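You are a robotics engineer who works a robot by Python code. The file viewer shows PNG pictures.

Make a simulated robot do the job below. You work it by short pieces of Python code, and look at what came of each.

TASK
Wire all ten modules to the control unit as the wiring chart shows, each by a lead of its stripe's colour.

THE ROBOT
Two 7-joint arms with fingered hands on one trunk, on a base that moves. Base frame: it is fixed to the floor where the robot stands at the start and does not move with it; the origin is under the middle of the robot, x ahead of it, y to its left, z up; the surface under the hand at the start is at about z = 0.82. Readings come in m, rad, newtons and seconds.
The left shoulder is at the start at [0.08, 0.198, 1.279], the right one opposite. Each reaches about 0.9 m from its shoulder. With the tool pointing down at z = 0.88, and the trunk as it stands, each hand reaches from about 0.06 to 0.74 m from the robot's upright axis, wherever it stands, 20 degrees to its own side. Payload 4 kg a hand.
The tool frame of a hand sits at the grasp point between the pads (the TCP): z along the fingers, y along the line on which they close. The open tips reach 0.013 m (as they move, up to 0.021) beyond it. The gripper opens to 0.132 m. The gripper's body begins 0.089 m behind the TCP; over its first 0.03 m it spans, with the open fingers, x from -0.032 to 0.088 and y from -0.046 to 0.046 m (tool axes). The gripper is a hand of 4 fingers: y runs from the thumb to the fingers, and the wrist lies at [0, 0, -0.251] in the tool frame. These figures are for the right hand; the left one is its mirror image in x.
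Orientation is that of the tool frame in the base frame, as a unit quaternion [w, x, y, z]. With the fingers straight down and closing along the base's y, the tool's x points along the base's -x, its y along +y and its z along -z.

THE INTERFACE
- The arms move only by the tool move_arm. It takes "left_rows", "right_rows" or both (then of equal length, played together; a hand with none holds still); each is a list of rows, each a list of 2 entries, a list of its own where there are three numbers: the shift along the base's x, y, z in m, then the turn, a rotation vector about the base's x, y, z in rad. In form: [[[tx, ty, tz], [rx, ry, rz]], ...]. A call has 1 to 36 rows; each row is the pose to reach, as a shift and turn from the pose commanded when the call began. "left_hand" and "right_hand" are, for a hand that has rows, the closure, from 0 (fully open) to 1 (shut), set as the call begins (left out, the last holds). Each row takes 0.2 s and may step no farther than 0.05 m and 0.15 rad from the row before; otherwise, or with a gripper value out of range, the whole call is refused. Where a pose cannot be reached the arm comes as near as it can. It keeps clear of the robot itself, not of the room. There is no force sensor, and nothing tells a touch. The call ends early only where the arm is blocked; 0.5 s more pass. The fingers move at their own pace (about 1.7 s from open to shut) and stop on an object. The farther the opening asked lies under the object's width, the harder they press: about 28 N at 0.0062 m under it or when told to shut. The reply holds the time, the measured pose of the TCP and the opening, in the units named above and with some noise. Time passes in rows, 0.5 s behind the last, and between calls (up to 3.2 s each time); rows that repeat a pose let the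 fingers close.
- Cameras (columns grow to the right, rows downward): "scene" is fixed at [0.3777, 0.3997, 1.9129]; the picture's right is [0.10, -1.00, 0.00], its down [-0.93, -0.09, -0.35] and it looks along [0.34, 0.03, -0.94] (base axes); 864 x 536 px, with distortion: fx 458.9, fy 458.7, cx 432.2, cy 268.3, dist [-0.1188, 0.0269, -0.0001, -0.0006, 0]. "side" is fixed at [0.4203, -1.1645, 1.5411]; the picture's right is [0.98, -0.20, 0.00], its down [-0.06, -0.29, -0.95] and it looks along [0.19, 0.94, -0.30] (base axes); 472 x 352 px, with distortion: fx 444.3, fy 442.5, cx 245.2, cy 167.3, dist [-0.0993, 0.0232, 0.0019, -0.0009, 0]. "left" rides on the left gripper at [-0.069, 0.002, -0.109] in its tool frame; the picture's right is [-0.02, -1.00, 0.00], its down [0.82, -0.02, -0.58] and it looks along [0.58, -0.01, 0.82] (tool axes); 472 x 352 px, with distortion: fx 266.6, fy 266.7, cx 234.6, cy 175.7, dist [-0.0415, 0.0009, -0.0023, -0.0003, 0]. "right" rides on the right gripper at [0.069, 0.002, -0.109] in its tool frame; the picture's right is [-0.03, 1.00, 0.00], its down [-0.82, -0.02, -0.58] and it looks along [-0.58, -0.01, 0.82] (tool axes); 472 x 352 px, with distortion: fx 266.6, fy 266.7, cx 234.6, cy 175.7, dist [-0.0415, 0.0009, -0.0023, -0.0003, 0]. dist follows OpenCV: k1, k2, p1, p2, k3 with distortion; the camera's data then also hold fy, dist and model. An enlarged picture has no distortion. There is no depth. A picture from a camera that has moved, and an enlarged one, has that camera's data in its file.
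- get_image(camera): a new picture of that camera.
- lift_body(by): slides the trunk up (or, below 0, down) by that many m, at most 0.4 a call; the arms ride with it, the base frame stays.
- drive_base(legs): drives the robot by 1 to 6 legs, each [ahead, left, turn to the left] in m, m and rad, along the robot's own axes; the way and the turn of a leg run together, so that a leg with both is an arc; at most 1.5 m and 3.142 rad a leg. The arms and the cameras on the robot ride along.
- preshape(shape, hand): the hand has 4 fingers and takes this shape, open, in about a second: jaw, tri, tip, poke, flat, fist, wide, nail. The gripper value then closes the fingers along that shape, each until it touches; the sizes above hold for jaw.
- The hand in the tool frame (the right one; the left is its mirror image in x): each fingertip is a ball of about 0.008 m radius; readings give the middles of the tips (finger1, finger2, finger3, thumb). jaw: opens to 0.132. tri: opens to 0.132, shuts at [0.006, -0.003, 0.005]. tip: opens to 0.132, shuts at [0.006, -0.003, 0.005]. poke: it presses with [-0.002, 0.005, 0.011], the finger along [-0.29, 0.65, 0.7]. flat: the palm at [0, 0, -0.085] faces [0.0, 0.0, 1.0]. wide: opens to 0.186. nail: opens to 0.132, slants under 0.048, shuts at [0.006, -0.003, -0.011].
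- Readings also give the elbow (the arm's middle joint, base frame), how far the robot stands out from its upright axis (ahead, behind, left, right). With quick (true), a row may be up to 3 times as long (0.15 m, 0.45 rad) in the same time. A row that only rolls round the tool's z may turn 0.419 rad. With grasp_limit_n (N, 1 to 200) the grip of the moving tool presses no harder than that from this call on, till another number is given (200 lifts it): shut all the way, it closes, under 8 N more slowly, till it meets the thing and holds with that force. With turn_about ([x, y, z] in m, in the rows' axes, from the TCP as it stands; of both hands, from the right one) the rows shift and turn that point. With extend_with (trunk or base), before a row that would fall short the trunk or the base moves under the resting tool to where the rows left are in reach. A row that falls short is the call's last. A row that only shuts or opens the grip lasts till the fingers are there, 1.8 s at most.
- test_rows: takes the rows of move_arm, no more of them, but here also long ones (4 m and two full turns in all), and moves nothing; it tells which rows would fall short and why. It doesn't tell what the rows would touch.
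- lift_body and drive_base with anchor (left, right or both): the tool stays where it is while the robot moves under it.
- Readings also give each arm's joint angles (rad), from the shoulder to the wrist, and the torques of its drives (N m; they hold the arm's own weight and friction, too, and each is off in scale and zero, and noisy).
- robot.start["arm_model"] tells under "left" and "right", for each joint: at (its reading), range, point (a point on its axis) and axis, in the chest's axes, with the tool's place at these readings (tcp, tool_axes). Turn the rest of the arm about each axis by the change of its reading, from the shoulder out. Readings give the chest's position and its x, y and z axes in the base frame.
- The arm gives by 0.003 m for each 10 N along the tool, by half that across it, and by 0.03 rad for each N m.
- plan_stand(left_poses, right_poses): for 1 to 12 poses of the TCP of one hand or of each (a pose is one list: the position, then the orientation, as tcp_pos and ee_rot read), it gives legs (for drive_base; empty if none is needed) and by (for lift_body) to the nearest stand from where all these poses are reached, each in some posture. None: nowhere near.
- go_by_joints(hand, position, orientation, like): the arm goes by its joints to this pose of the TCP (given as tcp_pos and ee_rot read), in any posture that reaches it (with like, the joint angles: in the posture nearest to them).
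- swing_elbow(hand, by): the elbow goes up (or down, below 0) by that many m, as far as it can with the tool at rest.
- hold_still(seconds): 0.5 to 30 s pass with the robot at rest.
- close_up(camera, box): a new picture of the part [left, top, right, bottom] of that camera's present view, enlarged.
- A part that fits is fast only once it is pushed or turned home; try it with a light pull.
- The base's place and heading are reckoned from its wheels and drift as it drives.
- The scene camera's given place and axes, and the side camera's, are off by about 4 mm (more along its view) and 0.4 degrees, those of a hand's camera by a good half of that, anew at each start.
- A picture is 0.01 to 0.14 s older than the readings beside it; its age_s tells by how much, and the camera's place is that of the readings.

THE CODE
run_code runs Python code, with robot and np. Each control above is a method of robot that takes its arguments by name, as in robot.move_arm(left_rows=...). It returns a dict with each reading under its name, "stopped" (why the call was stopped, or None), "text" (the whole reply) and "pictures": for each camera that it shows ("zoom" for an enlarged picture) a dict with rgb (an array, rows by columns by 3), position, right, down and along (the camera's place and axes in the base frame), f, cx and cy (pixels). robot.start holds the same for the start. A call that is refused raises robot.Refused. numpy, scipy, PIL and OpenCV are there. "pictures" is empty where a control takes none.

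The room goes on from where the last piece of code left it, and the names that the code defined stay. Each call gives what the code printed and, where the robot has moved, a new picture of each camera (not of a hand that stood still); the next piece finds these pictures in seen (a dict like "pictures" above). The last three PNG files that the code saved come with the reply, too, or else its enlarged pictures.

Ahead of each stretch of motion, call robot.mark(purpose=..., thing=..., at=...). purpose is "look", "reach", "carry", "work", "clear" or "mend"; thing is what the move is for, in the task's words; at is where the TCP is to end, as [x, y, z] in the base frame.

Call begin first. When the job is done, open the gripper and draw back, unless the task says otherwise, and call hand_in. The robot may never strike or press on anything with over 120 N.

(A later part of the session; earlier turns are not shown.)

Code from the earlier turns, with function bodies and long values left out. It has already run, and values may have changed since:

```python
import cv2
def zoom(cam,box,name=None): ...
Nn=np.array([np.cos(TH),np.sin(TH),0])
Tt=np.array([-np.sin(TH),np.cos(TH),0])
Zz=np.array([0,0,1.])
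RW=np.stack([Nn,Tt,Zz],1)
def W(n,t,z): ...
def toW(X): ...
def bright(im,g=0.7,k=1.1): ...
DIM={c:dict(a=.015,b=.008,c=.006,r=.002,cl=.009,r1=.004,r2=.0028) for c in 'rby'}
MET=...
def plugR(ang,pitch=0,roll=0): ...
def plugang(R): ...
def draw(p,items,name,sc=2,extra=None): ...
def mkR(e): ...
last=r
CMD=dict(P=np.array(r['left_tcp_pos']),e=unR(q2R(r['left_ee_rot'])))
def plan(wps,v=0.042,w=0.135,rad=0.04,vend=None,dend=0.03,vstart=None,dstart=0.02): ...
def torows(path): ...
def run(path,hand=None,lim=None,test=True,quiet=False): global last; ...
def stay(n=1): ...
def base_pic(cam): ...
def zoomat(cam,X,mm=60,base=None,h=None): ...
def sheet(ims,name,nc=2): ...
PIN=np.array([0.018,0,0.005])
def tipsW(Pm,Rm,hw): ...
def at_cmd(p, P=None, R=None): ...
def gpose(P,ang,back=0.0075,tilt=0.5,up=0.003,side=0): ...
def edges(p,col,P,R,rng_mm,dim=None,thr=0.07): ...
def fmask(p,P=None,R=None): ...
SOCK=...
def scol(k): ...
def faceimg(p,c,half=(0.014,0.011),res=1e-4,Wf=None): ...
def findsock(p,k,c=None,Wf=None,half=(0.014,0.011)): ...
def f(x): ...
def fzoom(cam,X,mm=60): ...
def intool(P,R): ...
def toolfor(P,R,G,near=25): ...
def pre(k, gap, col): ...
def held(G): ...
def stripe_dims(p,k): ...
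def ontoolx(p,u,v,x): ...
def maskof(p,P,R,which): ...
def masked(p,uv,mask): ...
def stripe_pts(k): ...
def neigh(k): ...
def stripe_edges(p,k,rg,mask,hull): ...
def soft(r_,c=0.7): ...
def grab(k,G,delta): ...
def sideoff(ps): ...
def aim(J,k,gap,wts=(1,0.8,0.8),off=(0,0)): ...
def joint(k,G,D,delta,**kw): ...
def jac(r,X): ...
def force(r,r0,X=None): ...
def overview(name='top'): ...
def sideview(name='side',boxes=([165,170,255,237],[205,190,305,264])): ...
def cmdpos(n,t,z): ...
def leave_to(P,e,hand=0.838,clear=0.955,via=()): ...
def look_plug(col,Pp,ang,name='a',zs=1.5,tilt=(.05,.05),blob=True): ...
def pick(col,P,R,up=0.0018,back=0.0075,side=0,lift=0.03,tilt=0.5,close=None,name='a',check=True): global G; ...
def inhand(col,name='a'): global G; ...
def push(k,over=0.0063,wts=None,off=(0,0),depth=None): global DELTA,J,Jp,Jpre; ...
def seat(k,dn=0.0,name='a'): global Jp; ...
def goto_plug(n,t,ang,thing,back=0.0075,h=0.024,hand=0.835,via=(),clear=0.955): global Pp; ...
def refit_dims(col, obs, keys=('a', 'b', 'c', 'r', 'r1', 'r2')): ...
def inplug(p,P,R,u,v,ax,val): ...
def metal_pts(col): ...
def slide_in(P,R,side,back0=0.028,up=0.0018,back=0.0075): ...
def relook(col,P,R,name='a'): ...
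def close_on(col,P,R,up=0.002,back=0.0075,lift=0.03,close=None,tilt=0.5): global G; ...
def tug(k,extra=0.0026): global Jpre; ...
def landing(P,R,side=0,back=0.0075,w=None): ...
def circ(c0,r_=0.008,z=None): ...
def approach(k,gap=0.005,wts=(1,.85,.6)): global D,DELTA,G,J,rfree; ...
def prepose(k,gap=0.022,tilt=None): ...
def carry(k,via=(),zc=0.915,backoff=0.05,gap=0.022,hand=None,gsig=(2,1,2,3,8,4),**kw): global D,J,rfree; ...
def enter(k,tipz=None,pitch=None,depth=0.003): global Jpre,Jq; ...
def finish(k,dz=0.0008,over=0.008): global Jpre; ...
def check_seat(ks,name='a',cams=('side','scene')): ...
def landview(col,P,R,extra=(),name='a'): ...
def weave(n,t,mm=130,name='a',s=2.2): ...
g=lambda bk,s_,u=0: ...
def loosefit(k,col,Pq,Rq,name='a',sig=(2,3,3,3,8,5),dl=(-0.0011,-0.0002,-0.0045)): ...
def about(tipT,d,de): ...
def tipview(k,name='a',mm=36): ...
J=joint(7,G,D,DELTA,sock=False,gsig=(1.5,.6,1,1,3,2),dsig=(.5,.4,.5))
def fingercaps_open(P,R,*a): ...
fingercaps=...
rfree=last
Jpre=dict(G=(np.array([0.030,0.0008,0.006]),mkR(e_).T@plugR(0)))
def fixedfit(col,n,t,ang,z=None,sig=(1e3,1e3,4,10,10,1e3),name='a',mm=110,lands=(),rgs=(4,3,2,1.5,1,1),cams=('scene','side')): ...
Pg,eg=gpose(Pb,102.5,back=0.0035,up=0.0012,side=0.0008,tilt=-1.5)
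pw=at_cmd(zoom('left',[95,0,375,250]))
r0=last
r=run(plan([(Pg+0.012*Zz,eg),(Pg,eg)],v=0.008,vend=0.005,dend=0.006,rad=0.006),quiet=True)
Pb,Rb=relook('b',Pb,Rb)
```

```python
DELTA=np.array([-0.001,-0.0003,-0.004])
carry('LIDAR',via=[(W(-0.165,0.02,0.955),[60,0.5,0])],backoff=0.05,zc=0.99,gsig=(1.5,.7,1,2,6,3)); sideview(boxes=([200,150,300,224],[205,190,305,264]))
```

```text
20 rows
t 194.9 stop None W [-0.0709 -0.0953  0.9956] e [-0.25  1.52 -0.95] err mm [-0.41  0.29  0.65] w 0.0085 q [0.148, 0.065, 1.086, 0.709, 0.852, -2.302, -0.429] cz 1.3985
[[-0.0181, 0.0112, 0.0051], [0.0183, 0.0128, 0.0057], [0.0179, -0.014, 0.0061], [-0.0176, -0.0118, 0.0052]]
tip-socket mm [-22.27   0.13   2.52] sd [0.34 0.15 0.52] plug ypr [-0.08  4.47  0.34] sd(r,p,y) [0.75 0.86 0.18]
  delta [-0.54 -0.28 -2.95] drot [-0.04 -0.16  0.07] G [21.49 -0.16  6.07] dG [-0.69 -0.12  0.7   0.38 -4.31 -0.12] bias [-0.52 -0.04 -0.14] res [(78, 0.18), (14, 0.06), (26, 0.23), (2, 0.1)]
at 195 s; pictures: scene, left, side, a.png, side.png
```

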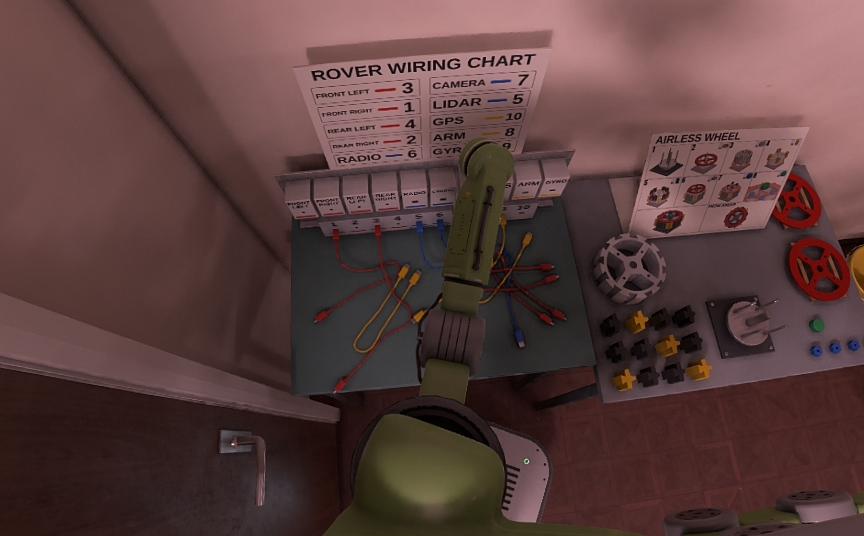

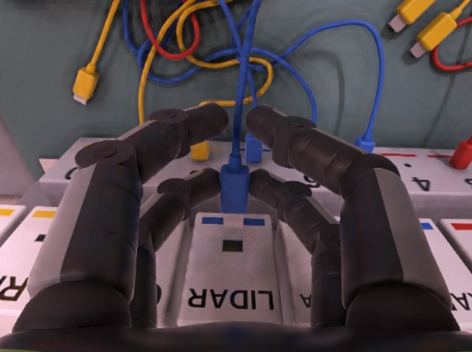

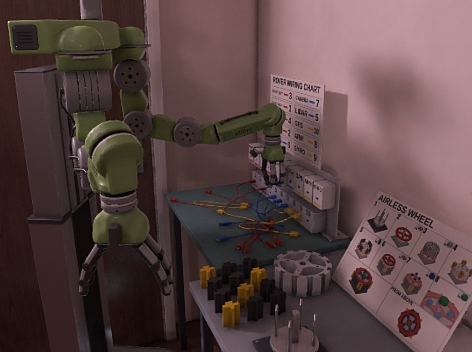

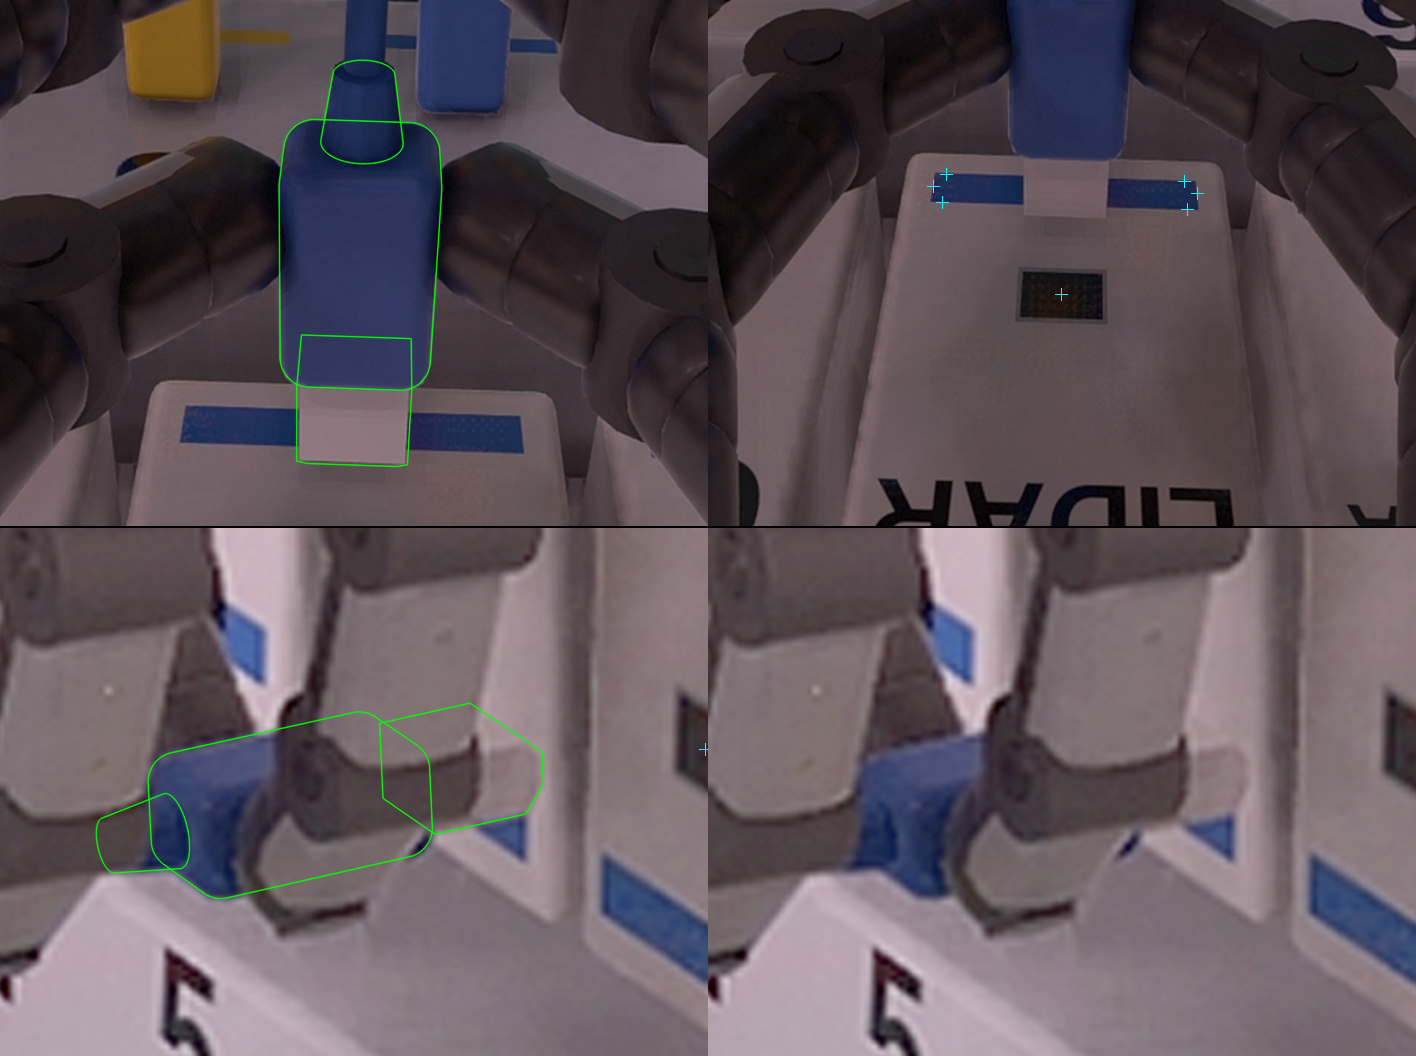

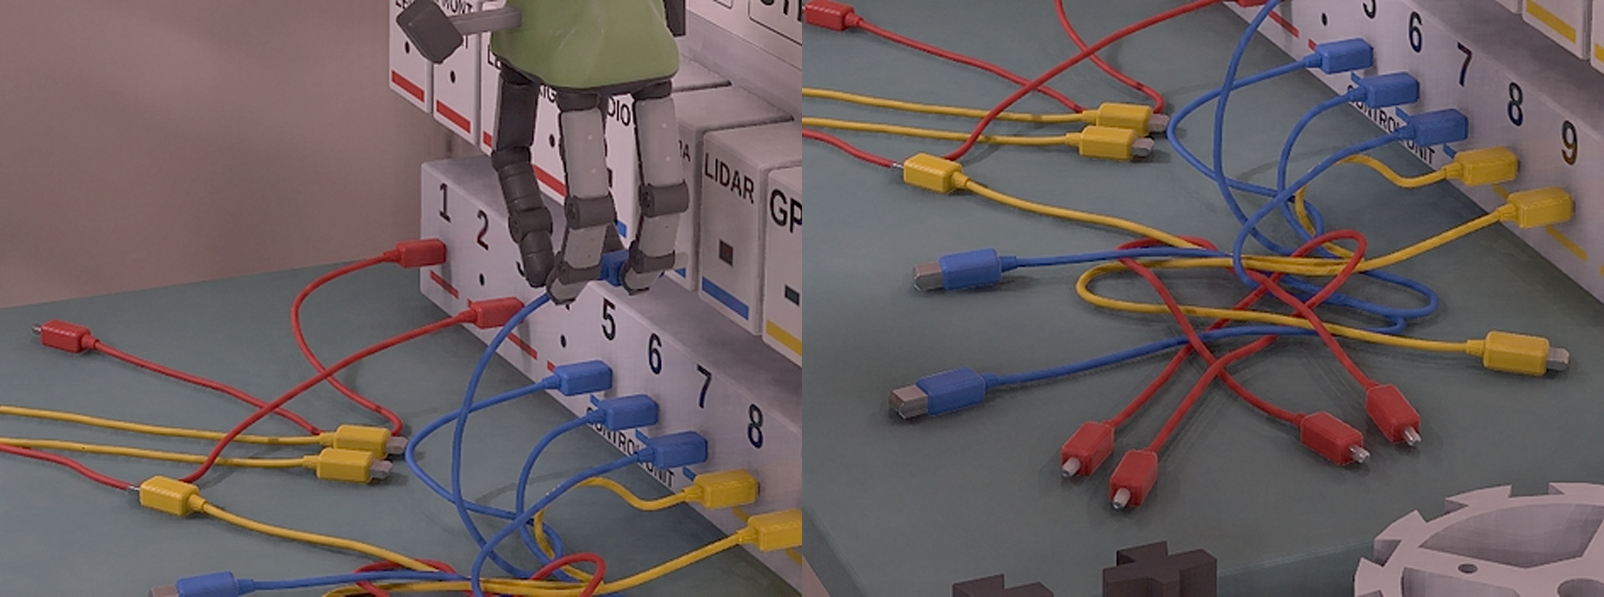

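```python
def nm(k): return 'port %d'%k if isinstance(k,int) else 'module '+k
def start(k,wts=(1,.6,.6),depth=0.004,off=(0,0)):
    global DELTA,Jpre,r1
    Pe,ee=aim(J,k,0.003,wts,off);Jpre=J;DELTA=J['delta'].copy()
    robot.mark(purpose='work',thing='press the plug home in '+nm(k),at=(Pe+(0.003+MET[scol(k)]['l'])*Nn).tolist())
    p1=plan([(Pe-0.006*Nn,ee),(Pe,ee)],v=0.008,rad=0.004);d=0.003+depth;n=int(np.ceil(d/0.0035))
    r1=run(np.r_[p1,[np.r_[Pe+d*u*Nn,ee] for u in np.arange(1,n+1)/n]]);print('start',force(r1,rfree),[t[1] for t in r1['left_fingertips']])
    seat(k,-0.0012,'b');tipview(k,'a',mm=40)
start('LIDAR',wts=(1,0.45,0.6))
```

```text
t 197.0 stop None W [-0.0447 -0.0939  0.9938] e [-0.27 -0.45 -1.11] err mm [-0.65  1.87 -0.35] w 0.0084 q [0.169, 0.244, 0.967, 0.595, 0.845, -2.271, -0.469] cz 1.3986
start (array([1.9, 0.2, 1.1]), 1.9) [0.0112, 0.0139, -0.0126, -0.0118]
tip-socket mm [ 3.39 -0.58  0.81] sd [0.36 0.44 0.62] plug ypr [-0.31  4.3   0.33] sd(r,p,y) [0.63 0.95 0.16]
  delta [-1.2  -0.3  -3.18] drot [-0.03  0.02  0.03] G [21.62  0.23  5.85] dG [ 0.3   0.4  -0.22  0.18 -2.03 -0.26] bias [-0.41  0.01 -0.03] res [(83, 0.17), (15, 0.15), (2, 0.1)]
at 197 s; pictures: scene, left, side, b.png, a.png
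```

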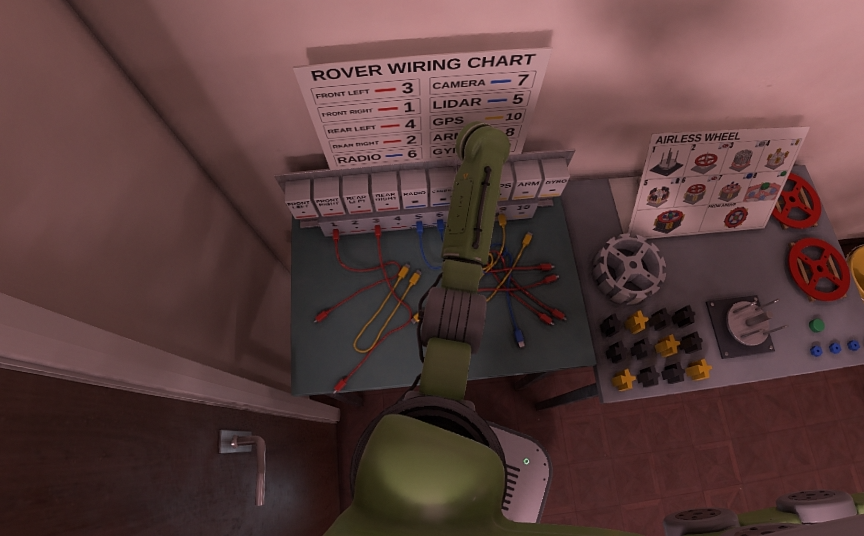

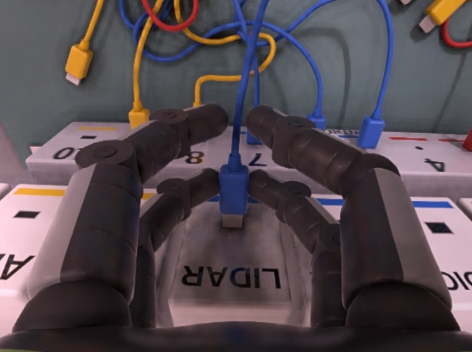

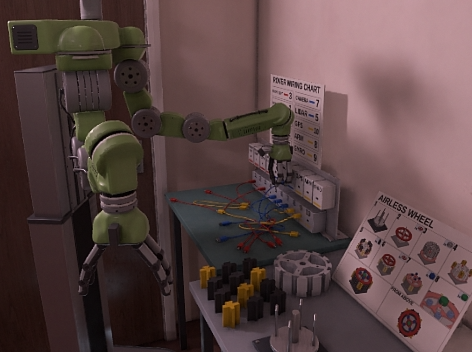

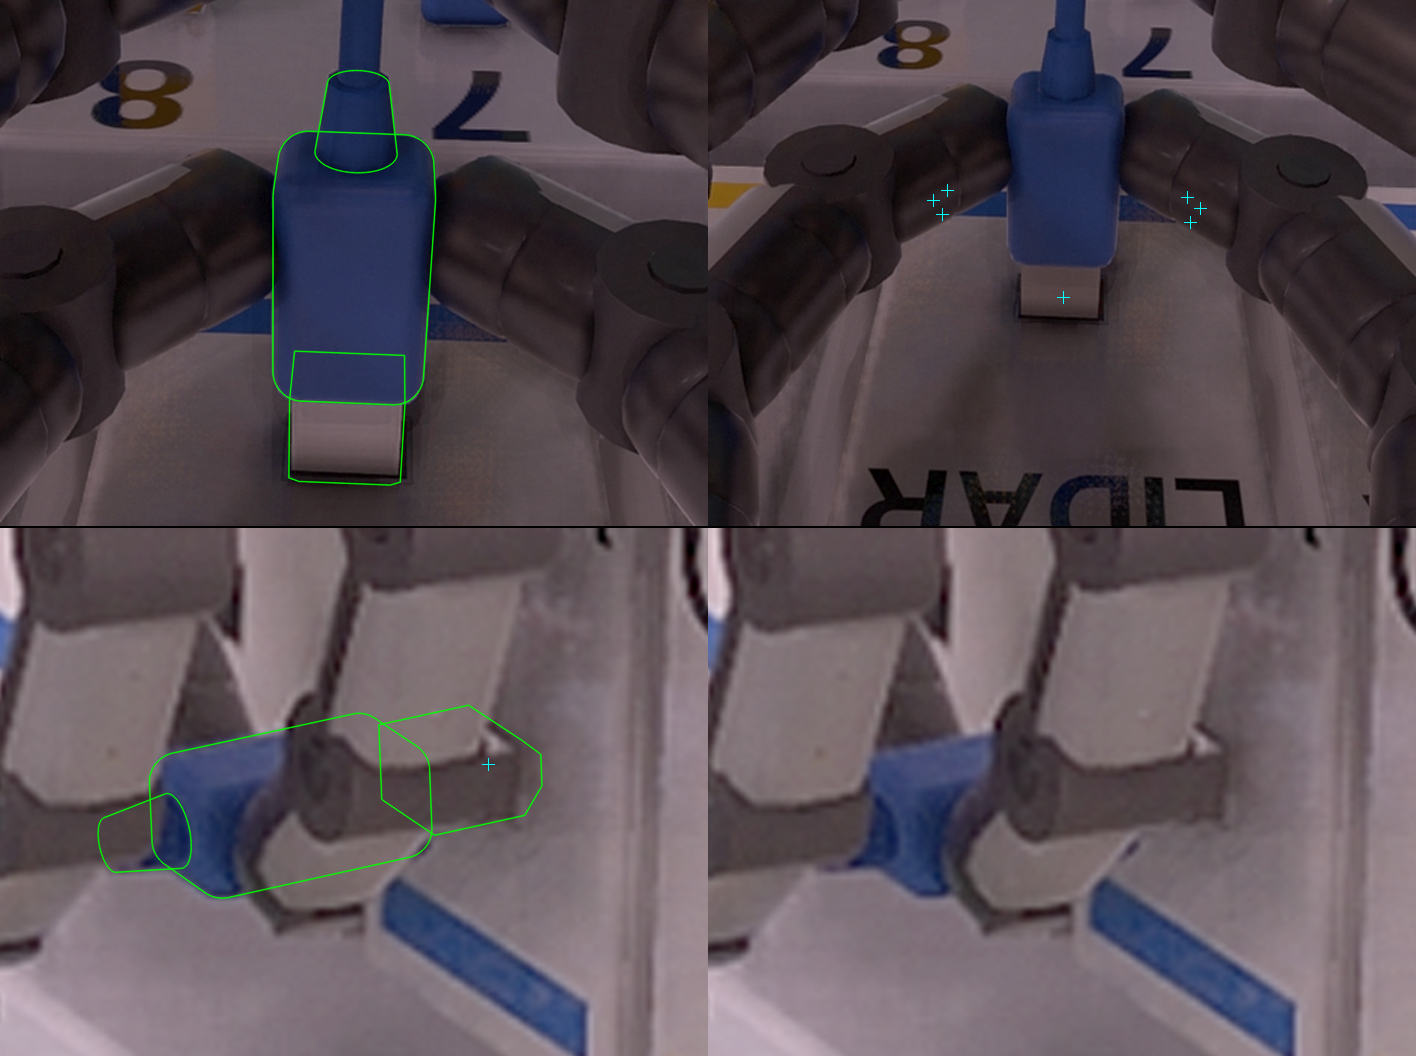

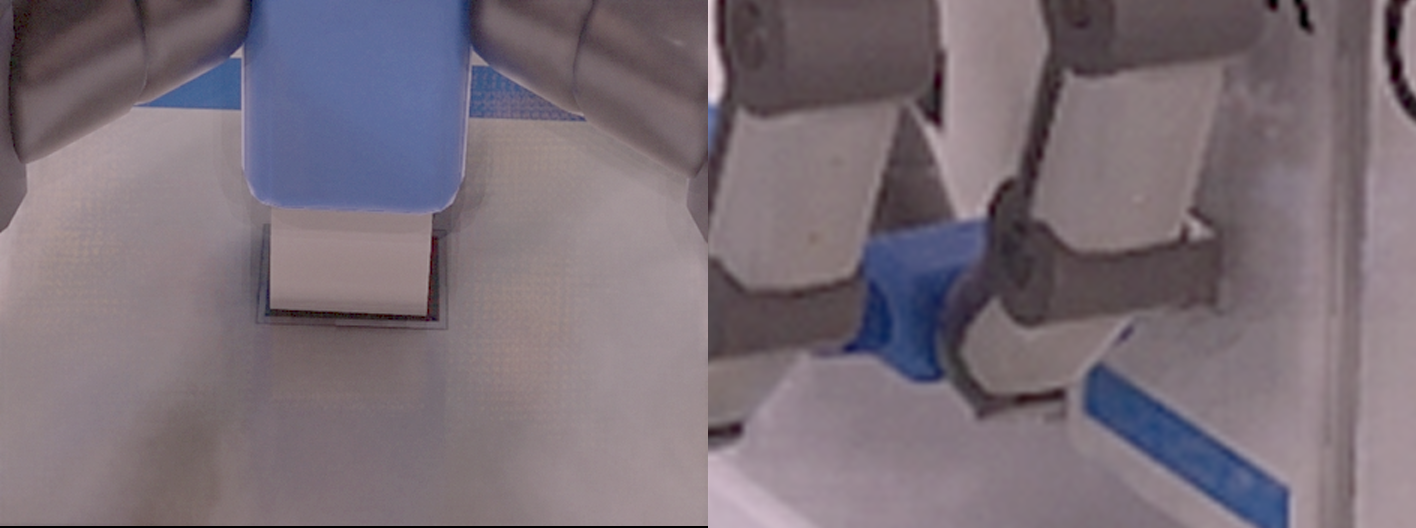

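```python
def home(k,over=0.0075,shut=True,dz=None,dt=0.0,tipn=None):
    global Jpre
    col=scol(k);arm=Jp['G'][0][0]-0.018+DIM[col]['a']+MET[col]['l'];pt=np.radians(plugang(Jp['R'])[1])
    dz=0.8*arm*np.sin(pt)-0.0002 if dz is None else dz
    tipn=Jp['tip'][0]*1e-3 if tipn is None else tipn
    d=MET[col]['l']-tipn+over-max(0,DELTA[0]-Jp['delta'][0]);n=int(np.ceil(d/0.003));A=CMD['P'].copy();e=CMD['e'].copy()
    robot.mark(purpose='work',thing='press the plug home in '+nm(k),at=(A+(d-over)*Nn).tolist())
    rows=[np.r_[A+(dz*Zz+dt*Tt)*u,e] for u in ((0.4,0.8,1) if shut else (0.6,))]+[np.r_[A+dz*Zz+dt*Tt+d*u*Nn,e+[0,0.5*u,0]] for u in np.arange(1,n+1)/n]
    r=run(np.array(rows),hand=1.0 if shut else None);print('dz',round(dz*1e3,1),'d',round(d*1e3,1),'push',force(r,rfree),[t[1] for t in r['left_fingertips']])
    Jpre=dict(Jp,G=(Jp['G'][0],mkR(e).T@plugR(0)));seat(k,-over)
home('LIDAR',tipn=0.0027,dt=0.0002)
```

```text
t 199.6 stop None W [-0.0336 -0.0939  0.9951] e [-0.27 -0.22 -1.13] err mm [-7.2   1.6  -0.71] w 0.0031 q [0.176, 0.325, 0.897, 0.56, 0.819, -2.234, -0.496] cz 1.3993
dz 1.7 d 17.6 push (array([17. ,  0.4, -0.2]), 4.4) [0.0045, 0.0117, -0.0126, -0.0053]
tip-socket mm [17.08  0.97  0.58] sd [0.35 0.27 0.57] plug ypr [-0.09  2.23 -0.39] sd(r,p,y) [0.64 0.95 0.16]
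  delta [-4.32  0.38 -4.07] drot [ 0.07 -0.1   0.23] G [20.66 -0.24  6.09] dG [ 0.17 -0.47  0.23 -0.47 -1.64 -0.32] bias [-0.31  0.48 -0.26] res [(79, 0.28), (11, 0.83), (4, 0.46)]
at 200 s; pictures: scene, left, side, a.png
```

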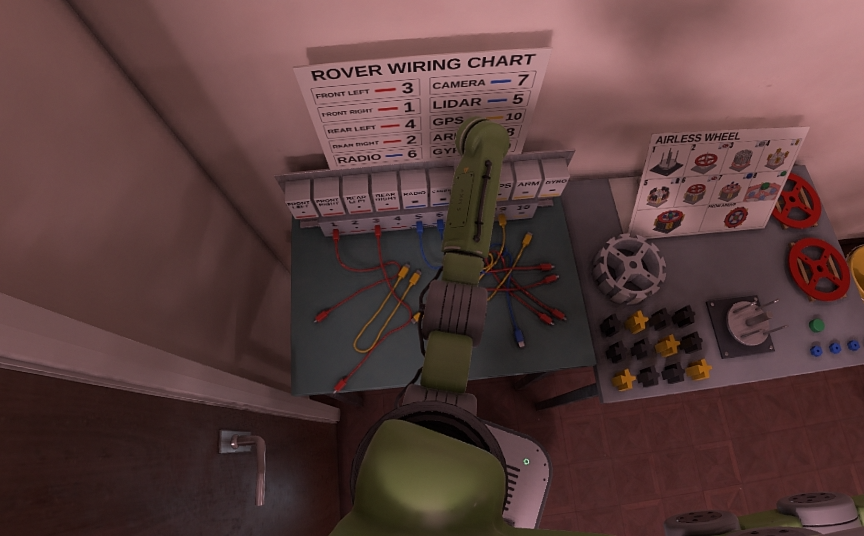

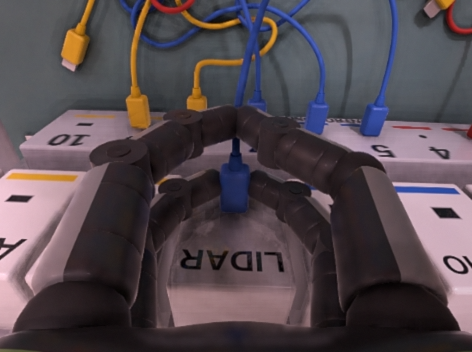

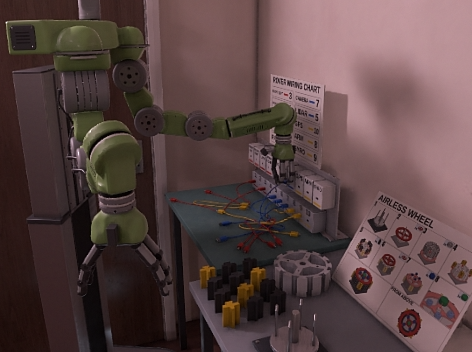

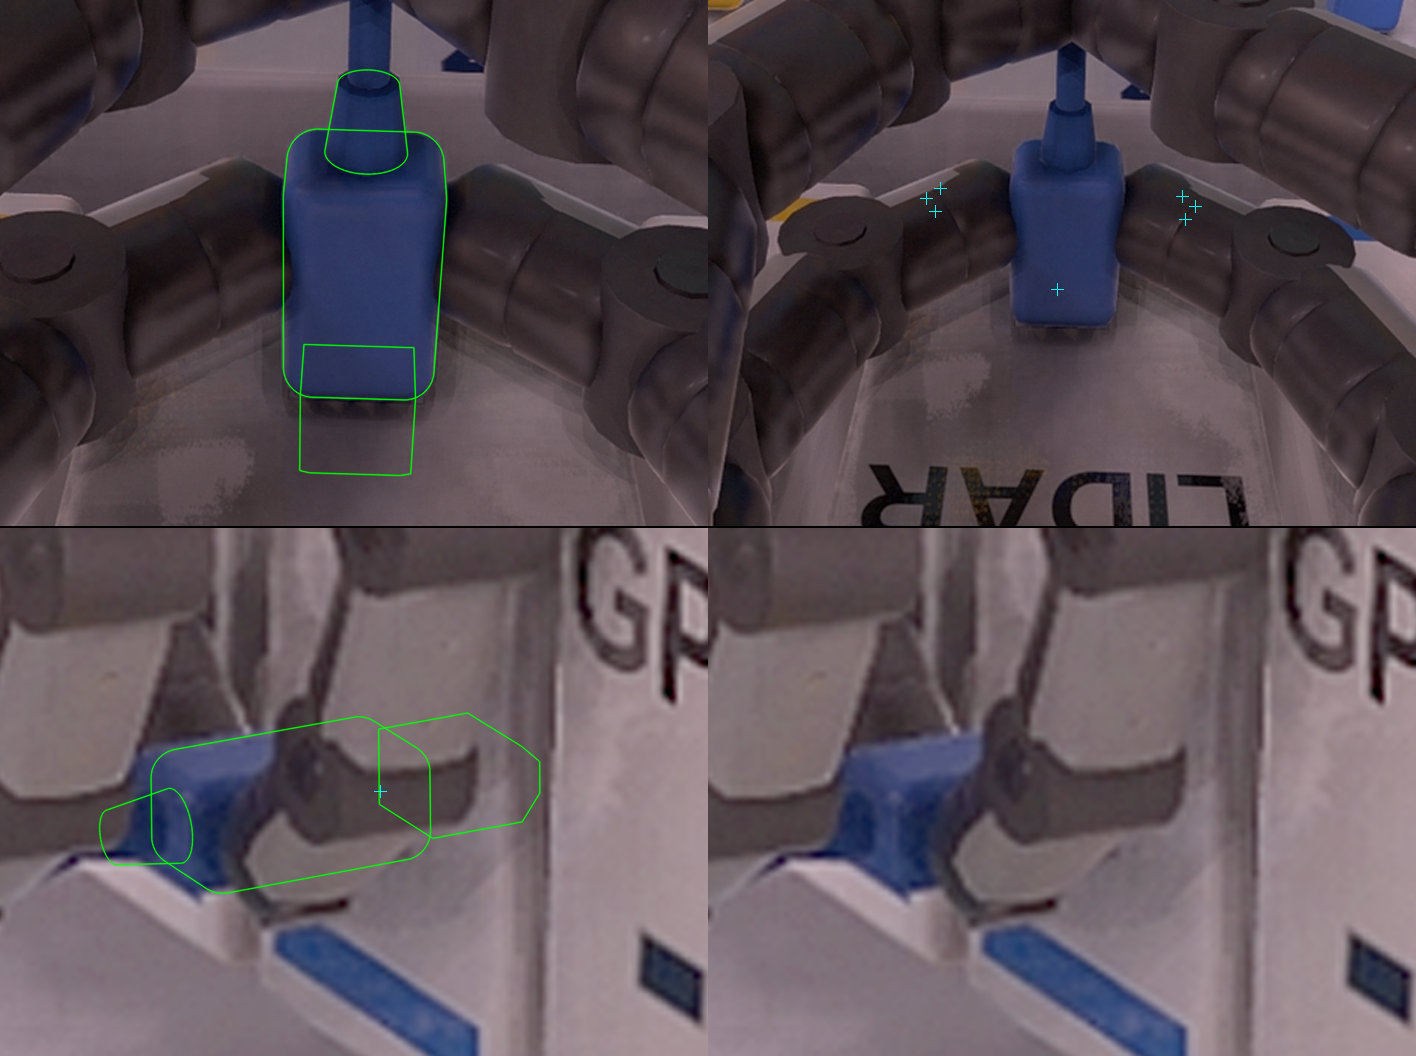

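```python
def tug2(k,extra=0.0024,name='a'):
    global last
    back=0.00042*force(last,rfree)[0][0]+extra
    robot.mark(purpose='work',thing='light pull on the plug in '+nm(k),at=(CMD['P']-back*Nn).tolist())
    r=run(plan([(CMD['P']-back*Nn,CMD['e']+[0,-0.4,0])],v=0.004));print('pull',round(back*1e3,1),force(r,rfree));tipview(k,name,mm=50)
tug2('LIDAR'); ps=overview()
```

```text
t 200.8 stop None W [-0.0352 -0.0941  0.9951] e [-0.15 -0.23 -1.13] err mm [ 0.78  1.4  -0.71] w 0.0031 q [0.173, 0.284, 0.939, 0.576, 0.829, -2.253, -0.48] cz 1.398
pull 9.5 (array([-4.7,  0.1,  3. ]), 3.0)
at 201 s; pictures: scene, right, side, a.png, top.png
```

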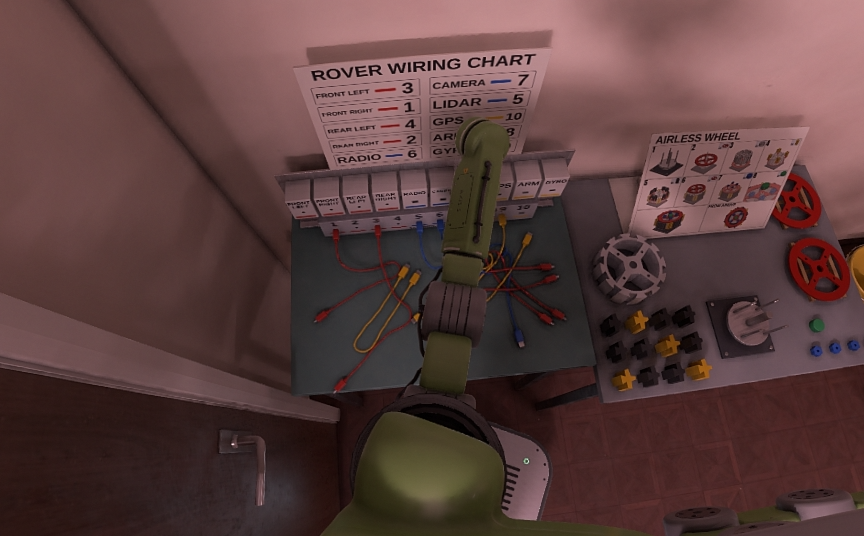

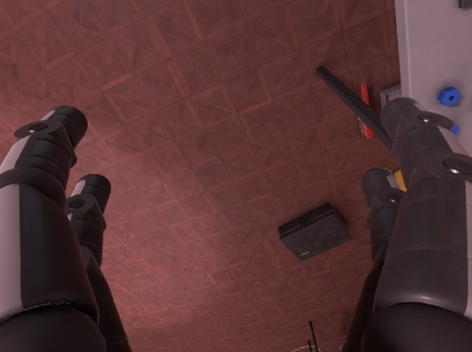

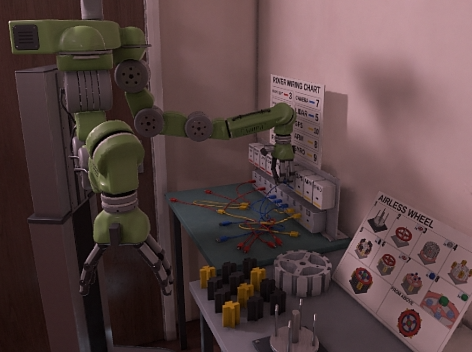

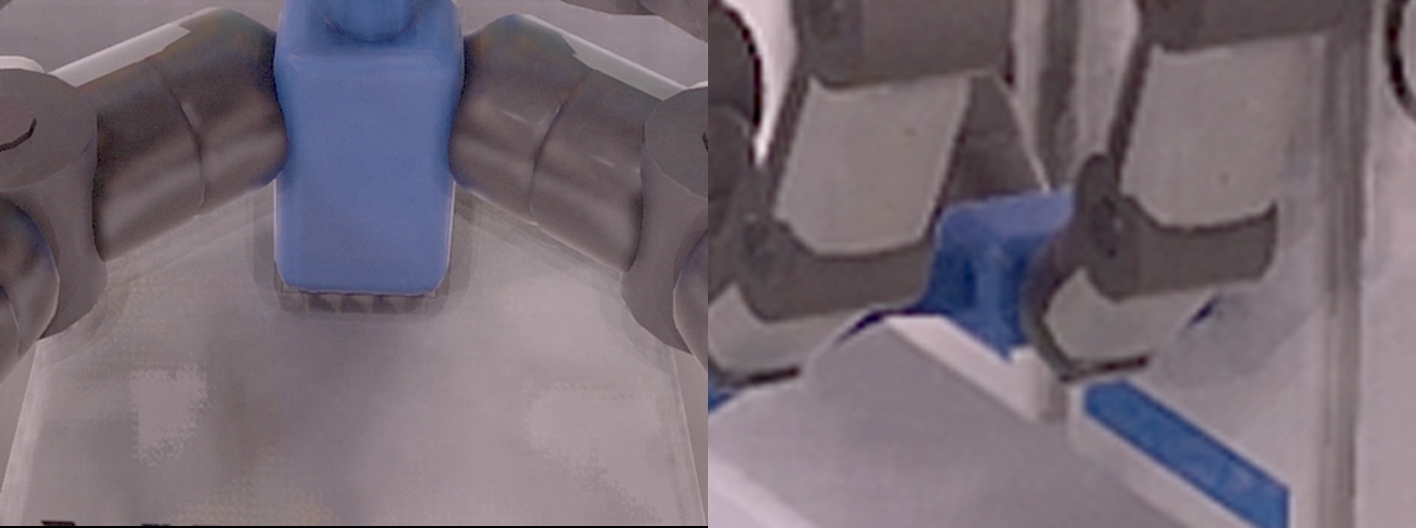

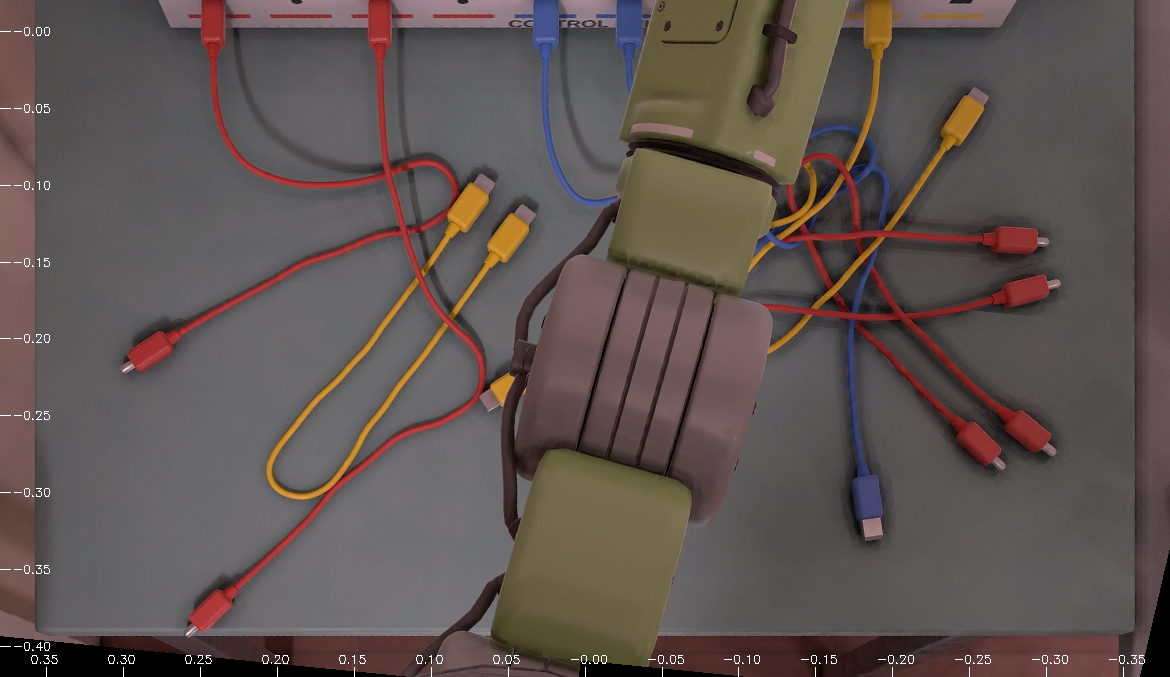

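```python
b=at_cmd(base_pic('left'),CMD['P']+RW@DELTA,mkR(CMD['e']));ims=[]
for k in (9,8,6,5):
    ims.append(cv2.resize(bright(zoomat('left',W(*SOCK[k])-0.01*Nn,52,b)['rgb'],.7),(708,528),interpolation=cv2.INTER_CUBIC))
sheet(ims,'a');check_seat([1,3,5,8,9],'b')
```

```text
1 front gap mm 0.17 t,z [0.3 0.4] [ 0.7 -2.2  1.8] 0.24 147 0.14
3 front gap mm 0.34 t,z [0.2 0.2] [ 0.8 -1.2  1.4] 0.22 151 0.14
5 front gap mm -0.13 t,z [ 0.1 -0. ] [-0.3 -0.2  0.2] 0.16 158 0.12
8 front gap mm 0.79 t,z [0.1 0.1] [-0.3 -0.5 -0. ] 0.08 65 0.26
9 front gap mm 0.0 t,z [ 0.2 -0. ] [-0.3  0.7 -0.4] 0.19 163 0.12
at 201 s; pictures: a.png, b.png
```

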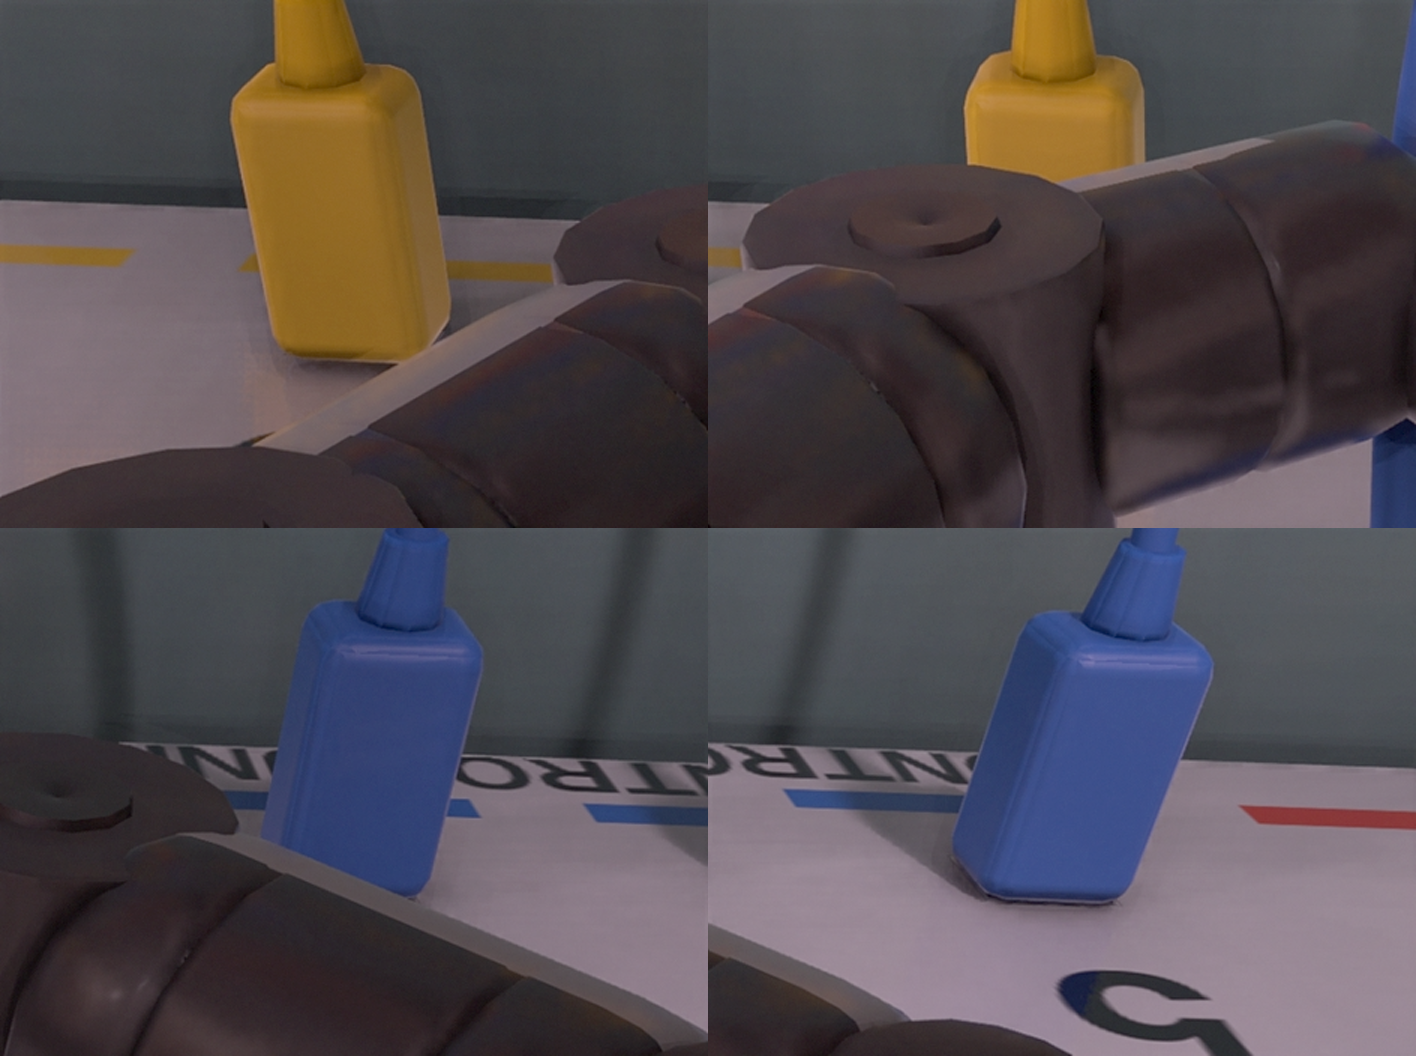

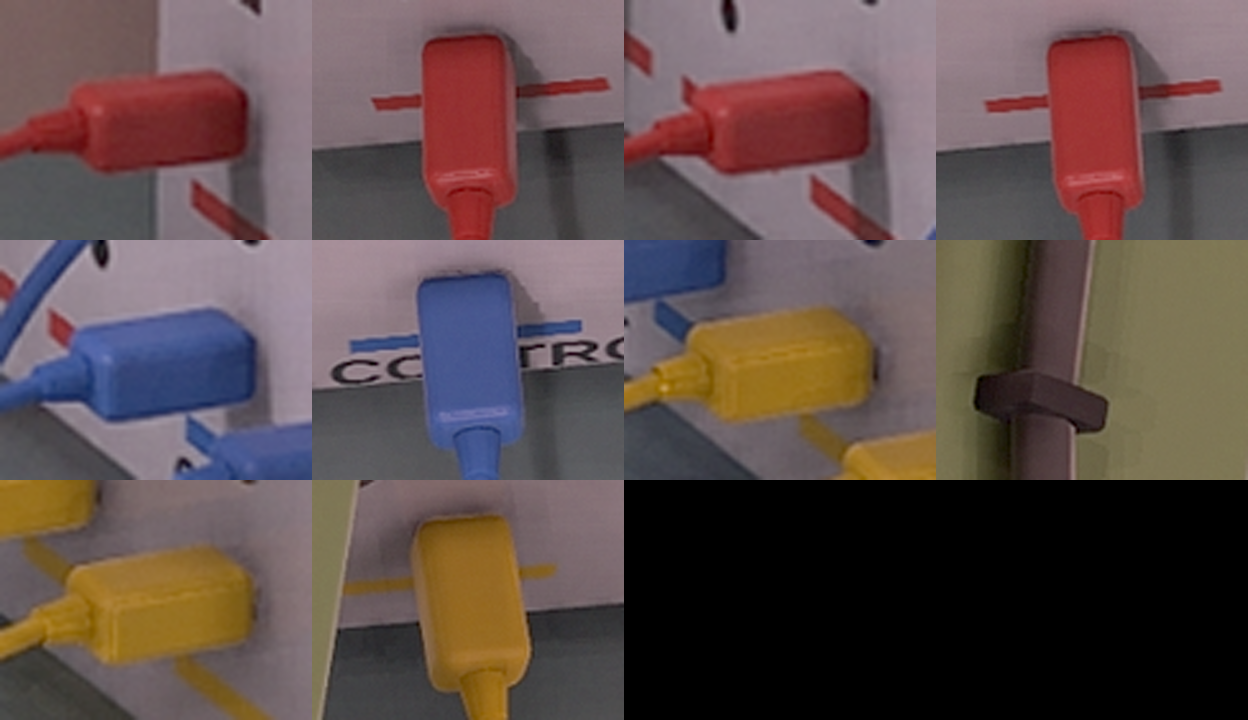

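```python
for ro in (12,-12): print(ro,RW.T@mkR([0,12,ro])[:,2])
ro=12 if (RW.T@mkR([0,12,12])[:,2])[1]>0 else -12
DELTA=np.array([-0.0008,-0.0003,-0.0035])
e8=np.array([0,12.,ro]);pin8=cmdpos(-0.0278-0.0085,-0.13,0.881+0.0003);P8=pin8-mkR(e8)@PIN;print(toW(P8),PIN)
def handpts(P,R,w=0.013):
    o=[(c,r_) for c,r_,s_,x_ in fingercaps(P,R,w,w)]
    for x_ in np.linspace(-0.022,0.022,4):
        for y_ in np.linspace(-0.036,0.036,5):
            for z_ in (-0.098,-0.115,-0.135): o.append((P+R@np.array([x_,y_,z_]),0.011))
    for x_ in (-0.045,-0.06,-0.075): o.append((P+R@np.array([x_,0,-0.112]),0.016))
    return np.array([c for c,r_ in o]),np.array([r_ for c,r_ in o])
def plugpts(k,L=0.036,cord=0.03):
    return np.array([W(*(SOCK[k]-[x,0,0])) for x in np.arange(0.004,L+cord,0.004)]),np.array([0.0085 if x<0.027 else 0.004 if x<L else 0.002 for x in np.arange(0.004,L+cord,0.004)])
def clearance(path,ks,w=0.013):
    out={}
    for k in ks:
        Q,rq=plugpts(k);best=(9,0)
        for i,p in enumerate(path):
            C,rc=handpts(p[:3]+RW@DELTA,mkR(p[3:]),w);d=(np.linalg.norm(C[:,None]-Q[None],axis=2)-rc[:,None]-rq[None]).min()
            if d<best[0]: best=(d,i)
        out[k]=(round(best[0]*1e3,1),best[1])
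    return out
c=toW(CMD['P']);e0=CMD['e'].copy()
wps=[(CMD['P']+0.014*Zz-0.006*Nn,e0),(W(c[0]-0.03,c[1]-0.005,1.018),e0),(W(-0.075,-0.16,1.015),[0,6,ro*.6]),(W(-0.066,-0.152,0.935),e8),(P8+0.02*Zz-0.004*Nn-0.003*Tt,e8),(P8-0.002*Nn,e8)]
path8=np.r_[stay(2),plan(wps,v=0.036,rad=0.025,vstart=0.012,dstart=0.012,vend=0.008)];print(len(path8),clearance(path8[5:],['LIDAR',9,7],0.018),robot.test_rows(left_rows=torows(path8))['text'])
print(np.array([toW(p[:3]) for p in path8]).round(3))
```

```text
12 [ 0.2034  0.2079 -0.9568]
-12 [ 0.2034 -0.2079 -0.9568]
[-0.0541 -0.1307  0.8858] [0.018 0.    0.005]
15 {'LIDAR': (np.float64(1.6), 3), 9: (np.float64(4.4), 9), 7: (np.float64(16.8), 9)} every row is in reach
left fingertips at the last pose, as now bent (base frame): [[0.835, 0.311, 0.877], [0.872, 0.311, 0.882], [0.866, 0.335, 0.887], [0.833, 0.32, 0.879]]
[[-0.036 -0.096  0.996]
 [-0.036 -0.096  0.996]
 [-0.037 -0.096  0.998]
 [-0.04  -0.096  1.004]
 [-0.058 -0.1    1.015]
 [-0.071 -0.131  1.016]
 [-0.073 -0.158  1.001]
 [-0.07  -0.155  0.967]
 [-0.066 -0.15   0.936]
 [-0.061 -0.142  0.918]
 [-0.059 -0.136  0.907]
 [-0.057 -0.133  0.899]
 [-0.057 -0.132  0.892]
 [-0.056 -0.131  0.887]
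 [-0.056 -0.131  0.886]]
at 201 s; pictures: scene, side
```

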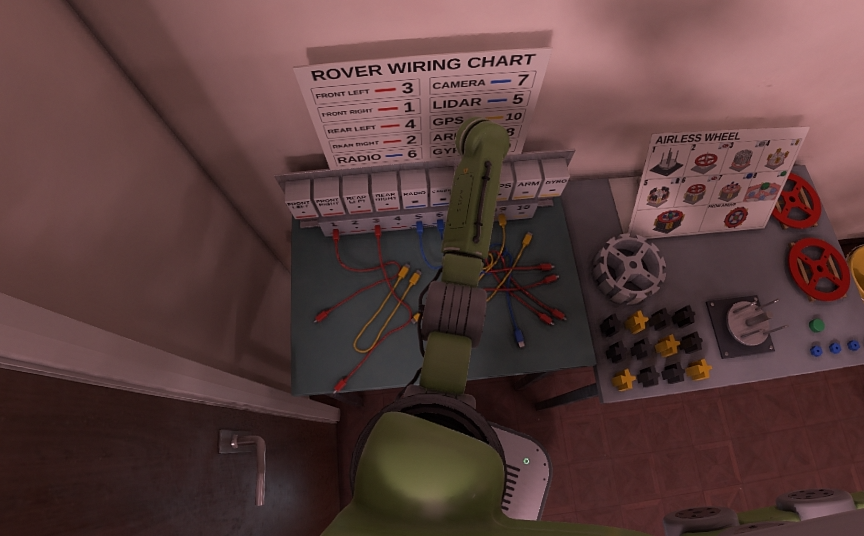

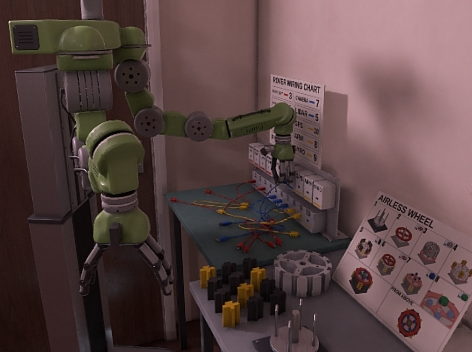

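```python
wps=[(CMD['P']+0.014*Zz-0.006*Nn,e0),(W(c[0]-0.03,c[1]-0.005,1.02),e0),(W(-0.075,-0.168,1.018),[0,6,ro*.6]),(W(-0.066,-0.156,0.935),e8),(P8+0.02*Zz-0.004*Nn-0.003*Tt,e8),(P8-0.002*Nn,e8)]
path8=np.r_[stay(2),plan(wps,v=0.03,rad=0.025,vstart=0.012,dstart=0.012,vend=0.008)]
robot.mark(purpose='clear',thing='the plug in module LIDAR',at=path8[5,:3].tolist())
robot.mark(purpose='reach',thing='yellow plug in port 8, to press it home',at=P8.tolist())
rfree=run(path8,hand=0.86);tipview(8,mm=80);check_seat(['LIDAR'],'b',cams=('side',))
```

```text
t 204.8 stop None W [-0.0559 -0.1294  0.8865] e [-0.37 12.04 11.95] err mm [0.22 1.38 0.66] w 0.0179 q [-0.049, 0.18, 0.728, 0.681, 0.288, -1.817, -0.476] cz 1.3986
LIDAR front gap mm -0.74 t,z [-0. -0.] [-0.1  0.3 -0. ] 0.39 9 0.38
at 205 s; pictures: scene, left, side, a.png, b.png
```

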